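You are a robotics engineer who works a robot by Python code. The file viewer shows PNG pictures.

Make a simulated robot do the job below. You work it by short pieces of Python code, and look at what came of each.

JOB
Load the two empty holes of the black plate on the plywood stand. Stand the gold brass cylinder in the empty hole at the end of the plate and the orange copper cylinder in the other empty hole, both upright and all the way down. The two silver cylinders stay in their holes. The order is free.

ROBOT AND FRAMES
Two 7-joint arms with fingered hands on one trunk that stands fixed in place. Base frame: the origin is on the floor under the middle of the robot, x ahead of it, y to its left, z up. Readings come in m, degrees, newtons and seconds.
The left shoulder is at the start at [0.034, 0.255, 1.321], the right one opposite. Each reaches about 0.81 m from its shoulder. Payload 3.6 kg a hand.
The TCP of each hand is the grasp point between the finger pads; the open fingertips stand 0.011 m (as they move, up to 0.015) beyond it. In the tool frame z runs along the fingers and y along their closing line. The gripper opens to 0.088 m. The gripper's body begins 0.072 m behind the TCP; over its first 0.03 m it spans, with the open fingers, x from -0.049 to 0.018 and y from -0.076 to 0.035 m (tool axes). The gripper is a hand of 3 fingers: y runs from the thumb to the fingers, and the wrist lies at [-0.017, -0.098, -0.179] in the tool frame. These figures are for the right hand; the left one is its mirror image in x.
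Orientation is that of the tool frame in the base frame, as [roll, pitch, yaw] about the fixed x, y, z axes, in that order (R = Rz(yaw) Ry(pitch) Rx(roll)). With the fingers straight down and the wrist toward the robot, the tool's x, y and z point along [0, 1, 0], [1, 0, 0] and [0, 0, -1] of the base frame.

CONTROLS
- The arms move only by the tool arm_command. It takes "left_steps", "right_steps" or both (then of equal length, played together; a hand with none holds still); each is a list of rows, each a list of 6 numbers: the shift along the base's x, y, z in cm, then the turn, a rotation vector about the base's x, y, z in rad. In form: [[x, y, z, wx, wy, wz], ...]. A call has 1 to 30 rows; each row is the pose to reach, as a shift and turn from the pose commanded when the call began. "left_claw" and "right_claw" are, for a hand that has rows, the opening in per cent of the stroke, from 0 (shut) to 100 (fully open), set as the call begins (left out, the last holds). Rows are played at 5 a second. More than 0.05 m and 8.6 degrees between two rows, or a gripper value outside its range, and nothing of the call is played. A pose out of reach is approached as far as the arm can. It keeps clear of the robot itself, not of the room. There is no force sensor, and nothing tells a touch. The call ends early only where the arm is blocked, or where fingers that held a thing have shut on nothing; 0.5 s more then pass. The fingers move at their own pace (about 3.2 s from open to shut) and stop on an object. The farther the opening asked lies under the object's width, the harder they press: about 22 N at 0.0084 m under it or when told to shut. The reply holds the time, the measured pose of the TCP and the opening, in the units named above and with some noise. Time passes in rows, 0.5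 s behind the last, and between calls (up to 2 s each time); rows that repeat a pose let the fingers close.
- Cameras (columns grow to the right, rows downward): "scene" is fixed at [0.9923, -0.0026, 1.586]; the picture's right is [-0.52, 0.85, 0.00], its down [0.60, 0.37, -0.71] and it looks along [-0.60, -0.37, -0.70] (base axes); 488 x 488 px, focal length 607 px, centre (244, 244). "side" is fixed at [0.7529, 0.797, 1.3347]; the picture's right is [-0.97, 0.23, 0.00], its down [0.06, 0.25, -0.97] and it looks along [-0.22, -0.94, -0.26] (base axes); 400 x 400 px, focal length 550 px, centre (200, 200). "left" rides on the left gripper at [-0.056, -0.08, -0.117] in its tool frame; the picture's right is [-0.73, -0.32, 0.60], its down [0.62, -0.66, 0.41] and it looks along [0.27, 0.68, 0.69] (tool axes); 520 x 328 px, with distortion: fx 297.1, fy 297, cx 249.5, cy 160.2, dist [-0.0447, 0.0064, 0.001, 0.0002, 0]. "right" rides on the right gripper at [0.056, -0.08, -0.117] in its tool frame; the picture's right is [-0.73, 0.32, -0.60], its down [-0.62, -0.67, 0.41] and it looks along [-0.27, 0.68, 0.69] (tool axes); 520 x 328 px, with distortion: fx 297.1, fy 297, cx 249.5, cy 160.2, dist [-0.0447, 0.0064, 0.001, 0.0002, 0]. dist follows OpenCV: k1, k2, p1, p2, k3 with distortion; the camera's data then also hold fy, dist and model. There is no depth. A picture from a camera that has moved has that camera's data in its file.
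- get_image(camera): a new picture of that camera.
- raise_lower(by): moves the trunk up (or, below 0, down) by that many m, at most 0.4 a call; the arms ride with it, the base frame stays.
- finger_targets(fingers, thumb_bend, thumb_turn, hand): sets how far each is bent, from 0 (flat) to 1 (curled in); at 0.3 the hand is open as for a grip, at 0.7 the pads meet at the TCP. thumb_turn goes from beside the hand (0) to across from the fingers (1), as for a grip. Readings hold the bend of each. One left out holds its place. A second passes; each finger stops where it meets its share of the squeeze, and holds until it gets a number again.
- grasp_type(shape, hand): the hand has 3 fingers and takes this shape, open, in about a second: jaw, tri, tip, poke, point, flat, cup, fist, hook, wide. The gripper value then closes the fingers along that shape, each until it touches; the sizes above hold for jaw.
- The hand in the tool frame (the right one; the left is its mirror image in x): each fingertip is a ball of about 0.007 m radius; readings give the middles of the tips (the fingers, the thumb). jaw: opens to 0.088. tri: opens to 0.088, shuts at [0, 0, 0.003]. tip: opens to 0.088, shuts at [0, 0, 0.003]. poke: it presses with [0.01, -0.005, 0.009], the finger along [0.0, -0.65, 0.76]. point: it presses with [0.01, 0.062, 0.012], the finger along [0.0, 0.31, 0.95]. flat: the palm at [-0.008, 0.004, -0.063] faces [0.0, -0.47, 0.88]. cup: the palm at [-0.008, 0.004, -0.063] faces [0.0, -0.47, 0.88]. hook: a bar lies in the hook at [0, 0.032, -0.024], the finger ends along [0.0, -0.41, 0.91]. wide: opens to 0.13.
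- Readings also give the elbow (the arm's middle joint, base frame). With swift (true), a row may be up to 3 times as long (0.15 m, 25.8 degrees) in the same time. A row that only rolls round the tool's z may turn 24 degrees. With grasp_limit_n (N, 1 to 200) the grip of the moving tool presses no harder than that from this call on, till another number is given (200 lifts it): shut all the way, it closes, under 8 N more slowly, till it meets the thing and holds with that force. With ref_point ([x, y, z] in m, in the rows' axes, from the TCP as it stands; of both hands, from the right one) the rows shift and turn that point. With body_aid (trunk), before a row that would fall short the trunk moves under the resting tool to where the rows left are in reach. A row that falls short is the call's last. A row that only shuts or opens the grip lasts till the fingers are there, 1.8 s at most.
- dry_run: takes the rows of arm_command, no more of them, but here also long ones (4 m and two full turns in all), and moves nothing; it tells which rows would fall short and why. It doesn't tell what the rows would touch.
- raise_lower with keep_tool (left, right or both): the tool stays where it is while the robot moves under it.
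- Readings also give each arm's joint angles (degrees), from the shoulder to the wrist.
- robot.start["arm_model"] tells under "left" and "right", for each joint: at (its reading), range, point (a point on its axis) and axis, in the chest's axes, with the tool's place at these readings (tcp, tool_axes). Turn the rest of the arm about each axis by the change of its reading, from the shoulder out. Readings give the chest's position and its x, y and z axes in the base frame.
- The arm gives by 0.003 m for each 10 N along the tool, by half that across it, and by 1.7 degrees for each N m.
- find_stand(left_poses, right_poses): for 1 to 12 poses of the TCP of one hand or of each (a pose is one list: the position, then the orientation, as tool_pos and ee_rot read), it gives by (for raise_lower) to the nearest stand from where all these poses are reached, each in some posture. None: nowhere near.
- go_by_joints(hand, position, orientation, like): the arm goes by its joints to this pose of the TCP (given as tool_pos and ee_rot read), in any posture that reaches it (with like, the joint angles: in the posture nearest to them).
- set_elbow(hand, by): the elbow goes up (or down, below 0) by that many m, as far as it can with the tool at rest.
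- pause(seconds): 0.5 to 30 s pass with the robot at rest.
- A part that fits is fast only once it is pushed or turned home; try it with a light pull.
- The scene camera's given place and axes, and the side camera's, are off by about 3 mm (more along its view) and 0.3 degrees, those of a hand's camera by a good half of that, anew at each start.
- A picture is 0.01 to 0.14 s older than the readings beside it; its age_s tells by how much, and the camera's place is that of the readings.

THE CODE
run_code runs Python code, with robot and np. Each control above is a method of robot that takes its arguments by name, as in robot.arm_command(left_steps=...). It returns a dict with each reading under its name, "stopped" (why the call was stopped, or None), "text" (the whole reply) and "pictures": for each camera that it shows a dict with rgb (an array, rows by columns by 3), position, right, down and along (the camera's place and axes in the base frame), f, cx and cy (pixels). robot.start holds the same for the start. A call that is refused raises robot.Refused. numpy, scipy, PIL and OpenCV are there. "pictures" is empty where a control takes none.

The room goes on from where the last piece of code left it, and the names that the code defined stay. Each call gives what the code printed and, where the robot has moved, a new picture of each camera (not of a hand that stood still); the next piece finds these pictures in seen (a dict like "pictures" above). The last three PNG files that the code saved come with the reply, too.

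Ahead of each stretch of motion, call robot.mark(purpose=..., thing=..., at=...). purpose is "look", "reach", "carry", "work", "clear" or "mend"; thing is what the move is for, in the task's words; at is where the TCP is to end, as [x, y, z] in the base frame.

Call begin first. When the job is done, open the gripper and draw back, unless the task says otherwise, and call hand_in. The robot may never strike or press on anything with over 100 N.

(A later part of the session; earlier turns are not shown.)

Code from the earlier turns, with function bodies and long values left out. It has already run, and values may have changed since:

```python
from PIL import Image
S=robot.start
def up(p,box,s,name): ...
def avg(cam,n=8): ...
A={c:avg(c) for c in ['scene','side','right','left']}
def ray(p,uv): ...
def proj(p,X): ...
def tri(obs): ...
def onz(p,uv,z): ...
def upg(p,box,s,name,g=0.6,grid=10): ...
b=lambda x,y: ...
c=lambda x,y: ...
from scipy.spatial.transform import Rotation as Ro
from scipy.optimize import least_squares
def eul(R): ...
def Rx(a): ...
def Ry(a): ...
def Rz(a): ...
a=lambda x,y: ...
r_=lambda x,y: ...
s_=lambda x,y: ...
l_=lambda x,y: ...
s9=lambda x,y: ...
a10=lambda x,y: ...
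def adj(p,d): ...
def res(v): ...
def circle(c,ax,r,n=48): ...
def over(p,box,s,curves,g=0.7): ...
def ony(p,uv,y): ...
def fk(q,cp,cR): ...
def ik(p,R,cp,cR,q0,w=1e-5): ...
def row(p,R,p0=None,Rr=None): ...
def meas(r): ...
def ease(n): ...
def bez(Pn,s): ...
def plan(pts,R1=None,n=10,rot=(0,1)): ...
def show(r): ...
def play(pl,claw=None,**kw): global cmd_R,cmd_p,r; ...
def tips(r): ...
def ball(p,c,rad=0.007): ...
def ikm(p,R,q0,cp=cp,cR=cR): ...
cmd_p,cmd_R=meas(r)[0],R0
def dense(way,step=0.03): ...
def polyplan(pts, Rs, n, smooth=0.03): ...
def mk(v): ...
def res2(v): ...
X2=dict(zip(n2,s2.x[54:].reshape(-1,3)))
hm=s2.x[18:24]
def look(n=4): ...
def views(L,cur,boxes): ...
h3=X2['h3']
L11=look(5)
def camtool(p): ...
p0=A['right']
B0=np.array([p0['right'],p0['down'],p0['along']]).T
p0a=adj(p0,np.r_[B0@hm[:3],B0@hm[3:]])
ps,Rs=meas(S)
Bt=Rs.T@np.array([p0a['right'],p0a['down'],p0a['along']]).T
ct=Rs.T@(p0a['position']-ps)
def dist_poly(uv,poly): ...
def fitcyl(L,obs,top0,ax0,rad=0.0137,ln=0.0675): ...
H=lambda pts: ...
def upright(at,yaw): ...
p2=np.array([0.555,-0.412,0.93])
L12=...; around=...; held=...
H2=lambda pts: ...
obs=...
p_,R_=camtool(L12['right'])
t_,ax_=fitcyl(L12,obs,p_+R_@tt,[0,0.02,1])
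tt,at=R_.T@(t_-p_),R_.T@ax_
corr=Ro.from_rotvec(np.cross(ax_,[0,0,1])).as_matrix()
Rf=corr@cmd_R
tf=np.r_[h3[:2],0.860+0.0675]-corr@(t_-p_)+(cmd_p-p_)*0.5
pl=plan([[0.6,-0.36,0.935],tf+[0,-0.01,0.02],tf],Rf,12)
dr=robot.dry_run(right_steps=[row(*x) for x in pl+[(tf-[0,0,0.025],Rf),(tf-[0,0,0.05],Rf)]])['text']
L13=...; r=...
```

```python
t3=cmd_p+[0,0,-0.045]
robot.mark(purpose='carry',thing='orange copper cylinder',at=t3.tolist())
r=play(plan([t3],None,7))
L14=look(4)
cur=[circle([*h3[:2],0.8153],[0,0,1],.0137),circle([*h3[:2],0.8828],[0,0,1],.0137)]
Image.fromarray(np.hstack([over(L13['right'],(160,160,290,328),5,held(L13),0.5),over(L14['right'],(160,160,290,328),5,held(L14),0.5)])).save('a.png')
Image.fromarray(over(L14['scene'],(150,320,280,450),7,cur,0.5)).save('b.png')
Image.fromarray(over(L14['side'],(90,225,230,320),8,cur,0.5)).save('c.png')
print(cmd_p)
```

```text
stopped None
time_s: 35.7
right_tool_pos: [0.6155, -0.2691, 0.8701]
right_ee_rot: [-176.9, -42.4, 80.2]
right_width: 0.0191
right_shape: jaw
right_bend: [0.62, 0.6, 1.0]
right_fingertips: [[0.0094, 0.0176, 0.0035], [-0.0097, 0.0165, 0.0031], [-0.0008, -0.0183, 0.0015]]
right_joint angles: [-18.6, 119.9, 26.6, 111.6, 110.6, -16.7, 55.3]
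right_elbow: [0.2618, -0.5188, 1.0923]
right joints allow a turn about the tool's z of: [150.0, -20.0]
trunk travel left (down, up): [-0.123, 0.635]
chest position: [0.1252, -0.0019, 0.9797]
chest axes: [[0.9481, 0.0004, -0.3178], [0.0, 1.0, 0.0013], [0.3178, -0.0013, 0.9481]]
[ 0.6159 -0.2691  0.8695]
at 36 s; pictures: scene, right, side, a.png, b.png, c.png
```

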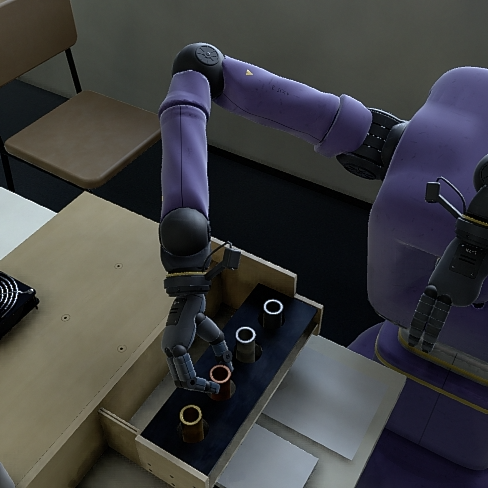

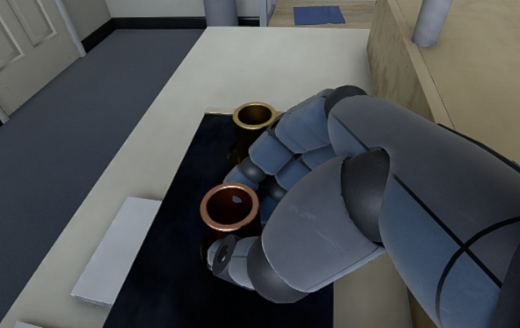

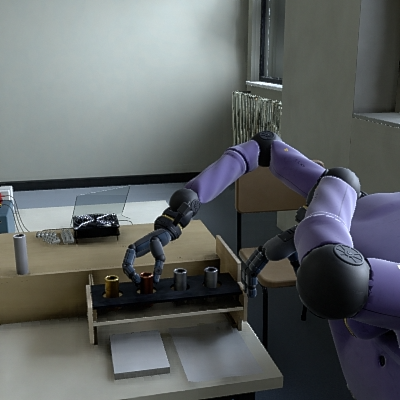

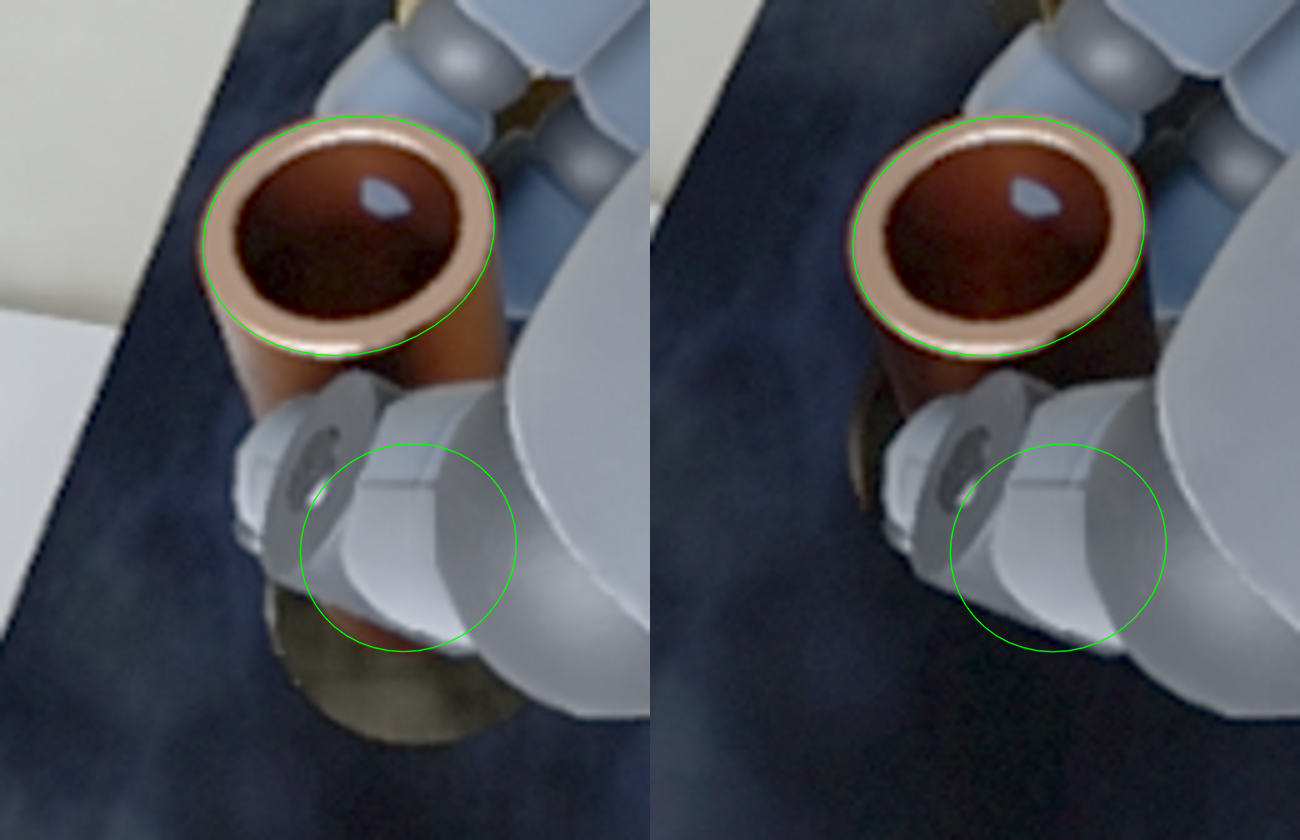

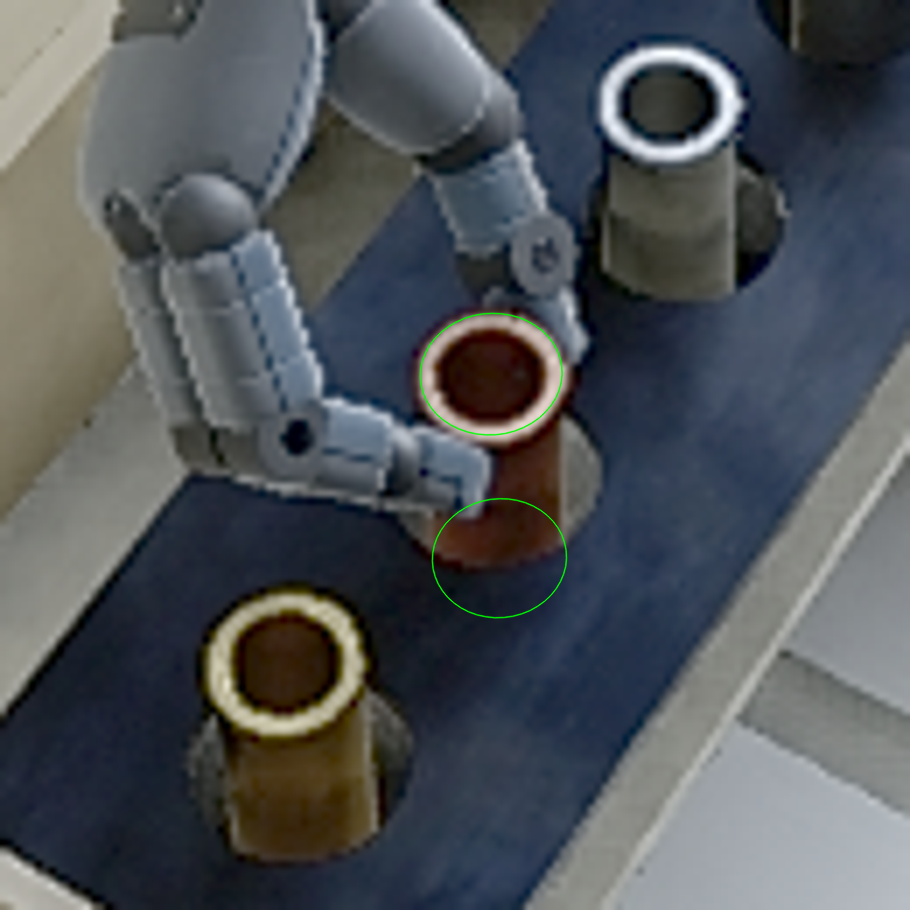

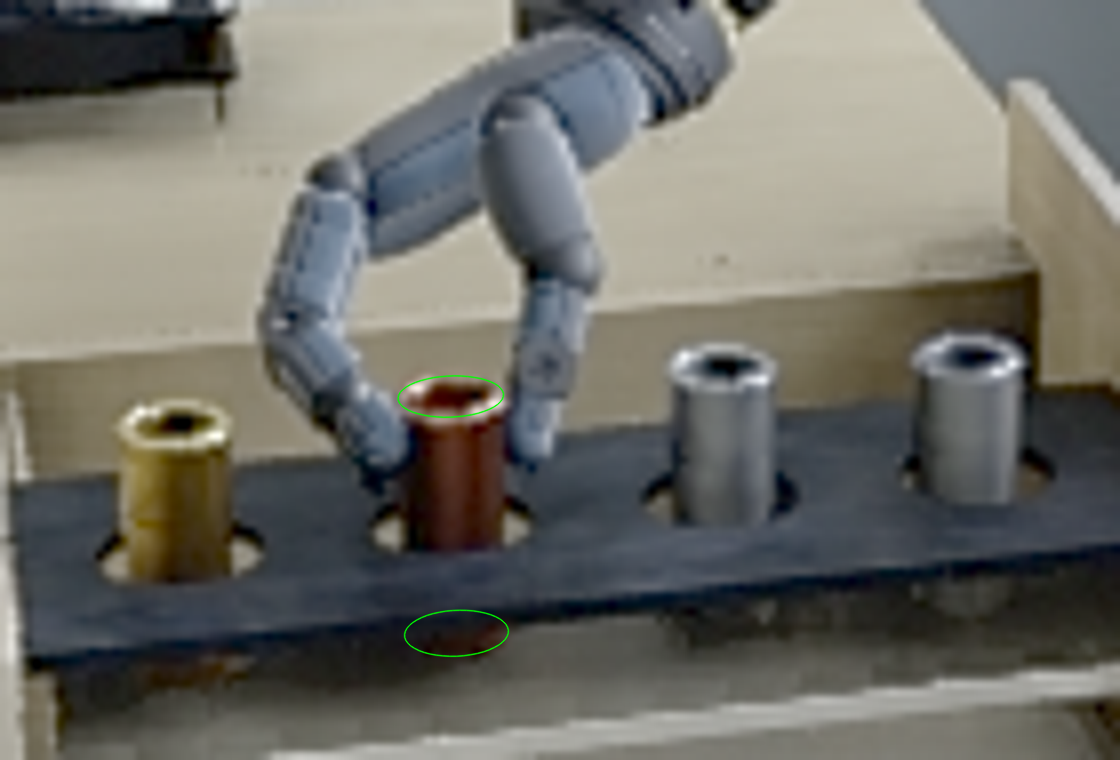

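```python
end=np.array([0.585,-0.35,1.0])
robot.mark(purpose='clear',thing='orange copper cylinder',at=end.tolist())
r=play([(cmd_p,cmd_R)],claw=50)
L15=look(3)
Image.fromarray(over(L15['scene'],(150,320,280,450),6,cur,0.5)).save('b.png')
Image.fromarray(over(L15['side'],(90,225,230,320),7,cur,0.5)).save('c.png')
pl=plan([cmd_p+[-0.003,-0.02,0.06],end],None,9)
print(robot.dry_run(right_steps=[row(*x) for x in pl])['text'])
```

```text
stopped None
time_s: 36.9
right_tool_pos: [0.6157, -0.2685, 0.8695]
right_ee_rot: [-176.9, -42.4, 80.2]
right_width: 0.043
right_shape: jaw
right_bend: [0.5, 0.5, 1.0]
right_fingertips: [[0.0105, 0.0291, 0.0038], [-0.0104, 0.0291, 0.0036], [-0.0001, -0.0306, 0.0028]]
right_joint angles: [-18.8, 120.1, 26.6, 111.5, 110.5, -16.5, 55.3]
right_elbow: [0.2607, -0.5197, 1.0924]
right joints allow a turn about the tool's z of: [150.0, -20.0]
trunk travel left (down, up): [-0.123, 0.635]
chest position: [0.1252, -0.0018, 0.9797]
chest axes: [[0.9481, 0.0004, -0.3179], [0.0, 1.0, 0.0013], [0.3179, -0.0012, 0.9481]]
every row is in reach
right fingertips at the last pose, as now bent (base frame): [[0.615, -0.345, 1.002], [0.613, -0.359, 0.989], [0.555, -0.344, 0.998]]
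at 37 s; pictures: scene, right, side, b.png, c.png
```

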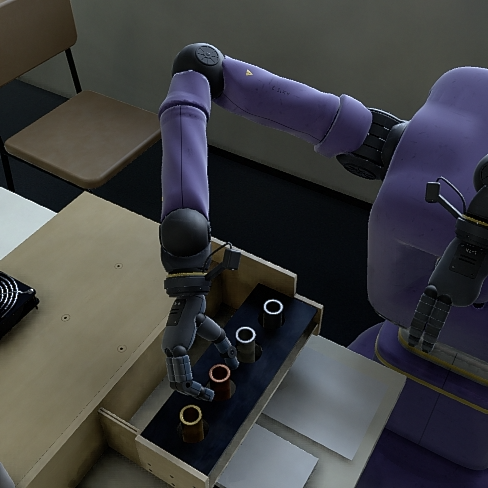

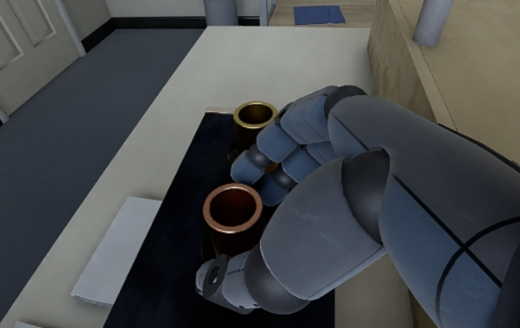

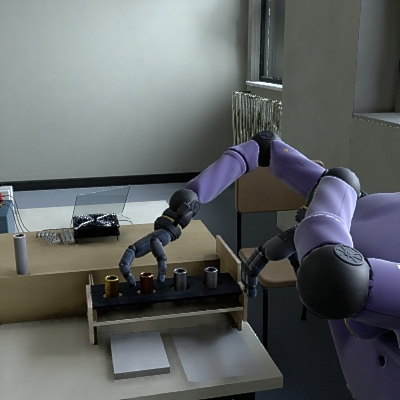

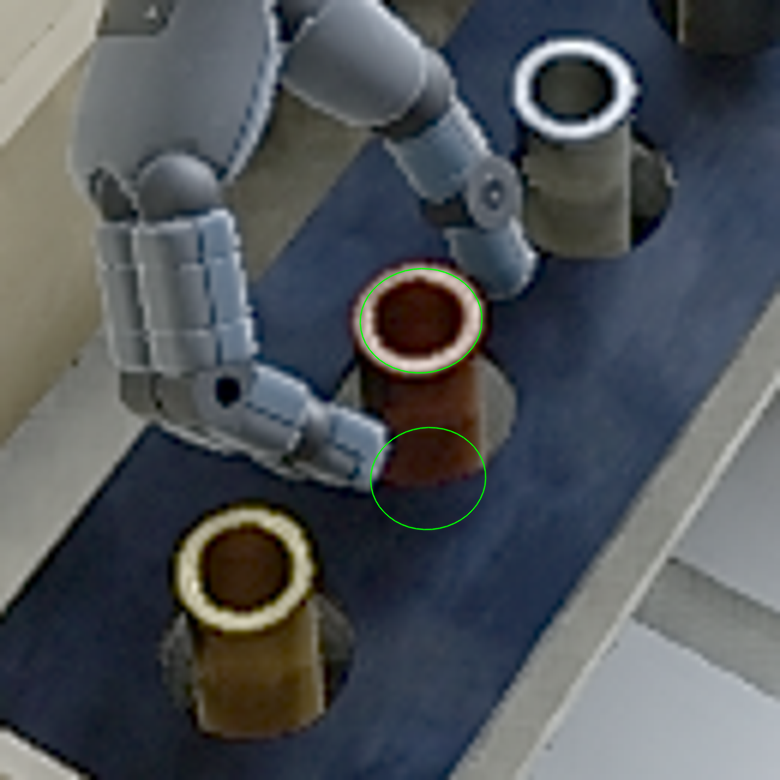

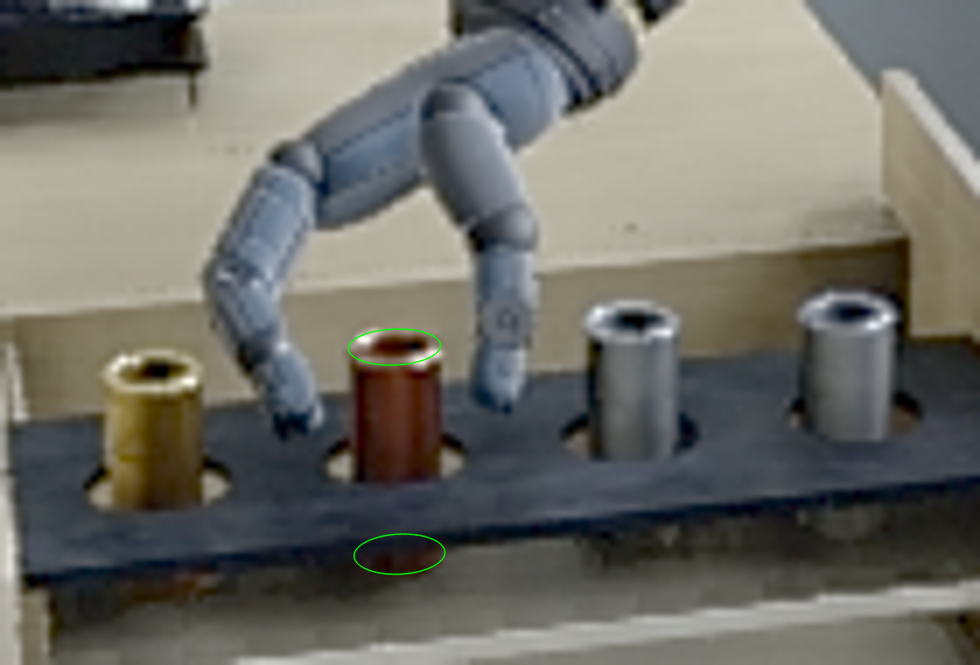

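```python
robot.mark(purpose='clear',thing='orange copper cylinder',at=end.tolist())
r=play(plan([cmd_p+[-0.003,-0.025,0.07],end],None,8),claw=100)
L16=look(6)
cur=[circle(X2[k],[0,0,1],.0142) for k in('sil1','sil2')]+[circle([*X2[k][:2],z],[0,0,1],.0137) for k in('h3','h4') for z in(0.8153,0.8828)]
Image.fromarray(over(L16['scene'],(150,280,310,455),6,cur,0.5)).save('b.png')
Image.fromarray(np.vstack([over(L16['side'],(85,255,245,325),8,cur,0.5),over(L16['side'],(85,255,245,325),8,[],0.5)])).save('c.png')
```

```text
stopped None
time_s: 38.9
right_tool_pos: [0.5846, -0.3506, 1.002]
right_ee_rot: [-176.9, -42.4, 80.2]
right_width: 0.088
right_shape: jaw
right_bend: [0.3, 0.3, 0.97]
right_fingertips: [[0.0096, 0.0513, 0.0041], [-0.0102, 0.0517, 0.0041], [-0.0001, -0.0519, 0.0013]]
right_joint angles: [-1.7, 106.8, 35.5, 102.2, 122.7, -49.7, 41.0]
right_elbow: [0.1977, -0.5486, 1.0656]
right joints allow a turn about the tool's z of: [130.0, -130.0]
trunk travel left (down, up): [-0.123, 0.635]
chest position: [0.125, -0.002, 0.9797]
chest axes: [[0.9482, 0.0005, -0.3177], [0.0, 1.0, 0.0015], [0.3177, -0.0014, 0.9482]]
at 39 s; pictures: scene, right, side, b.png, c.png
```

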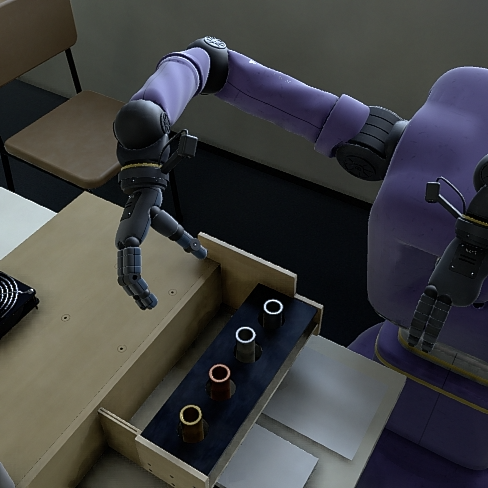

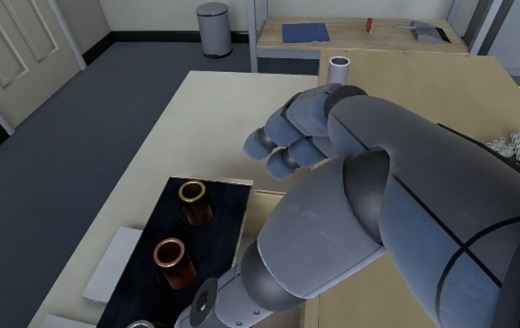

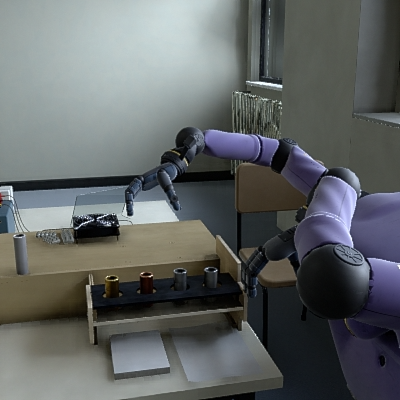

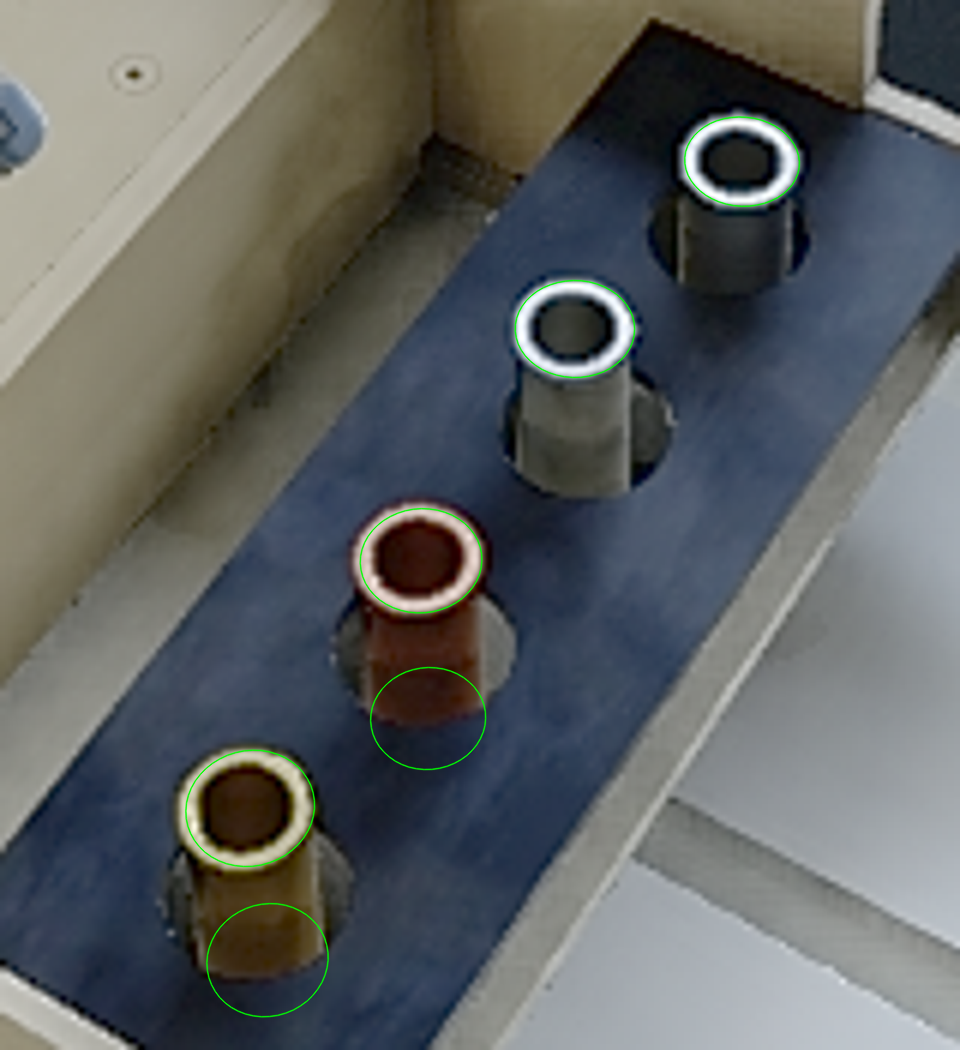

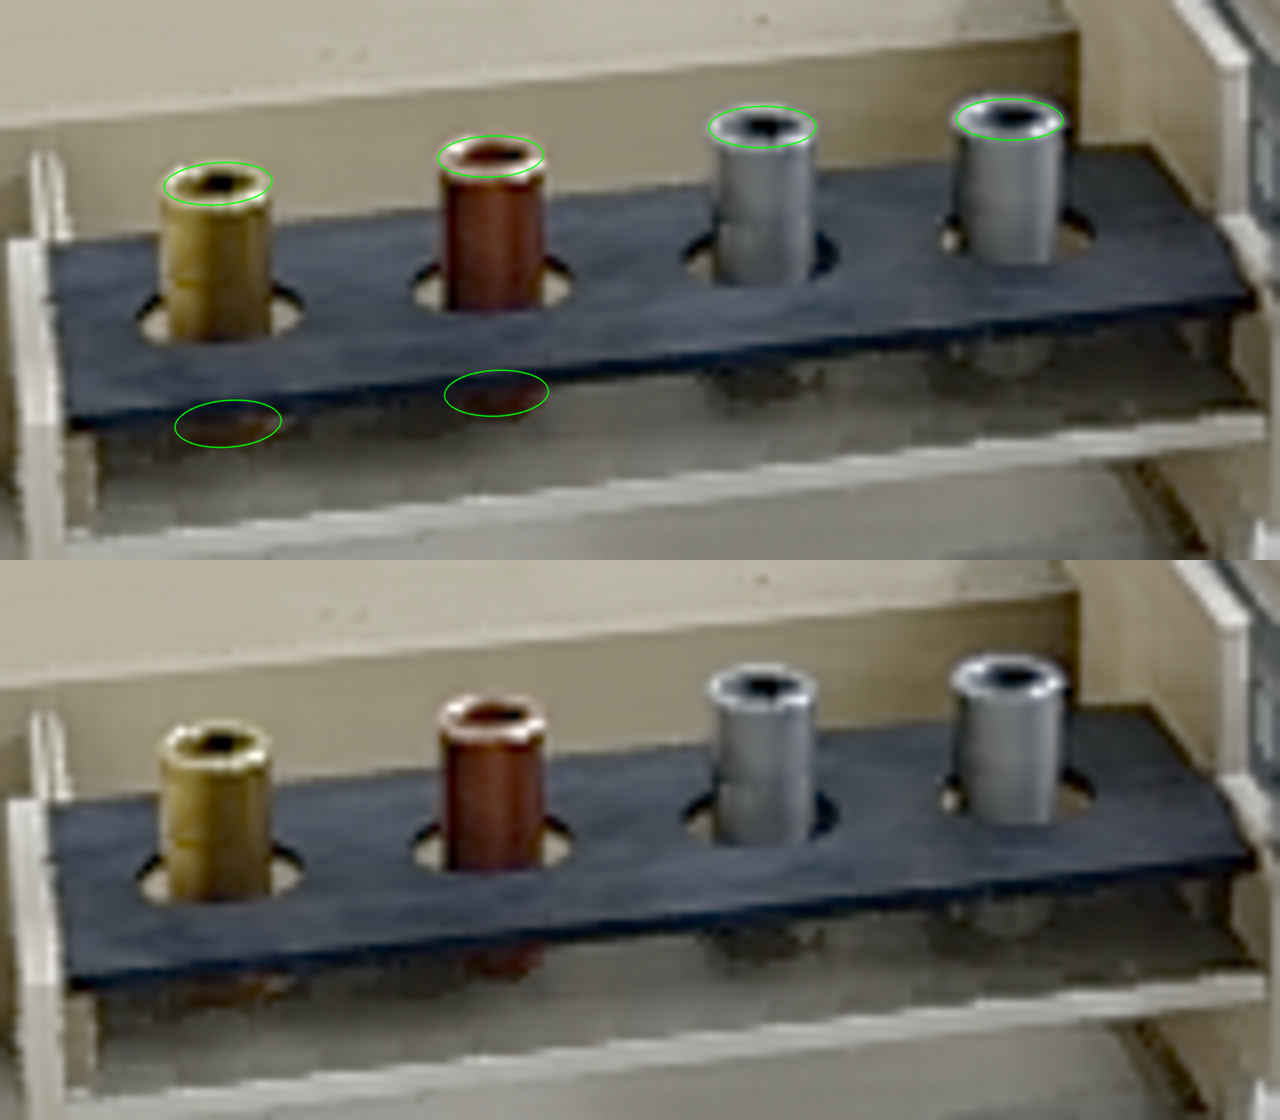

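Request:
hand_in()

```text
Handed in.
```

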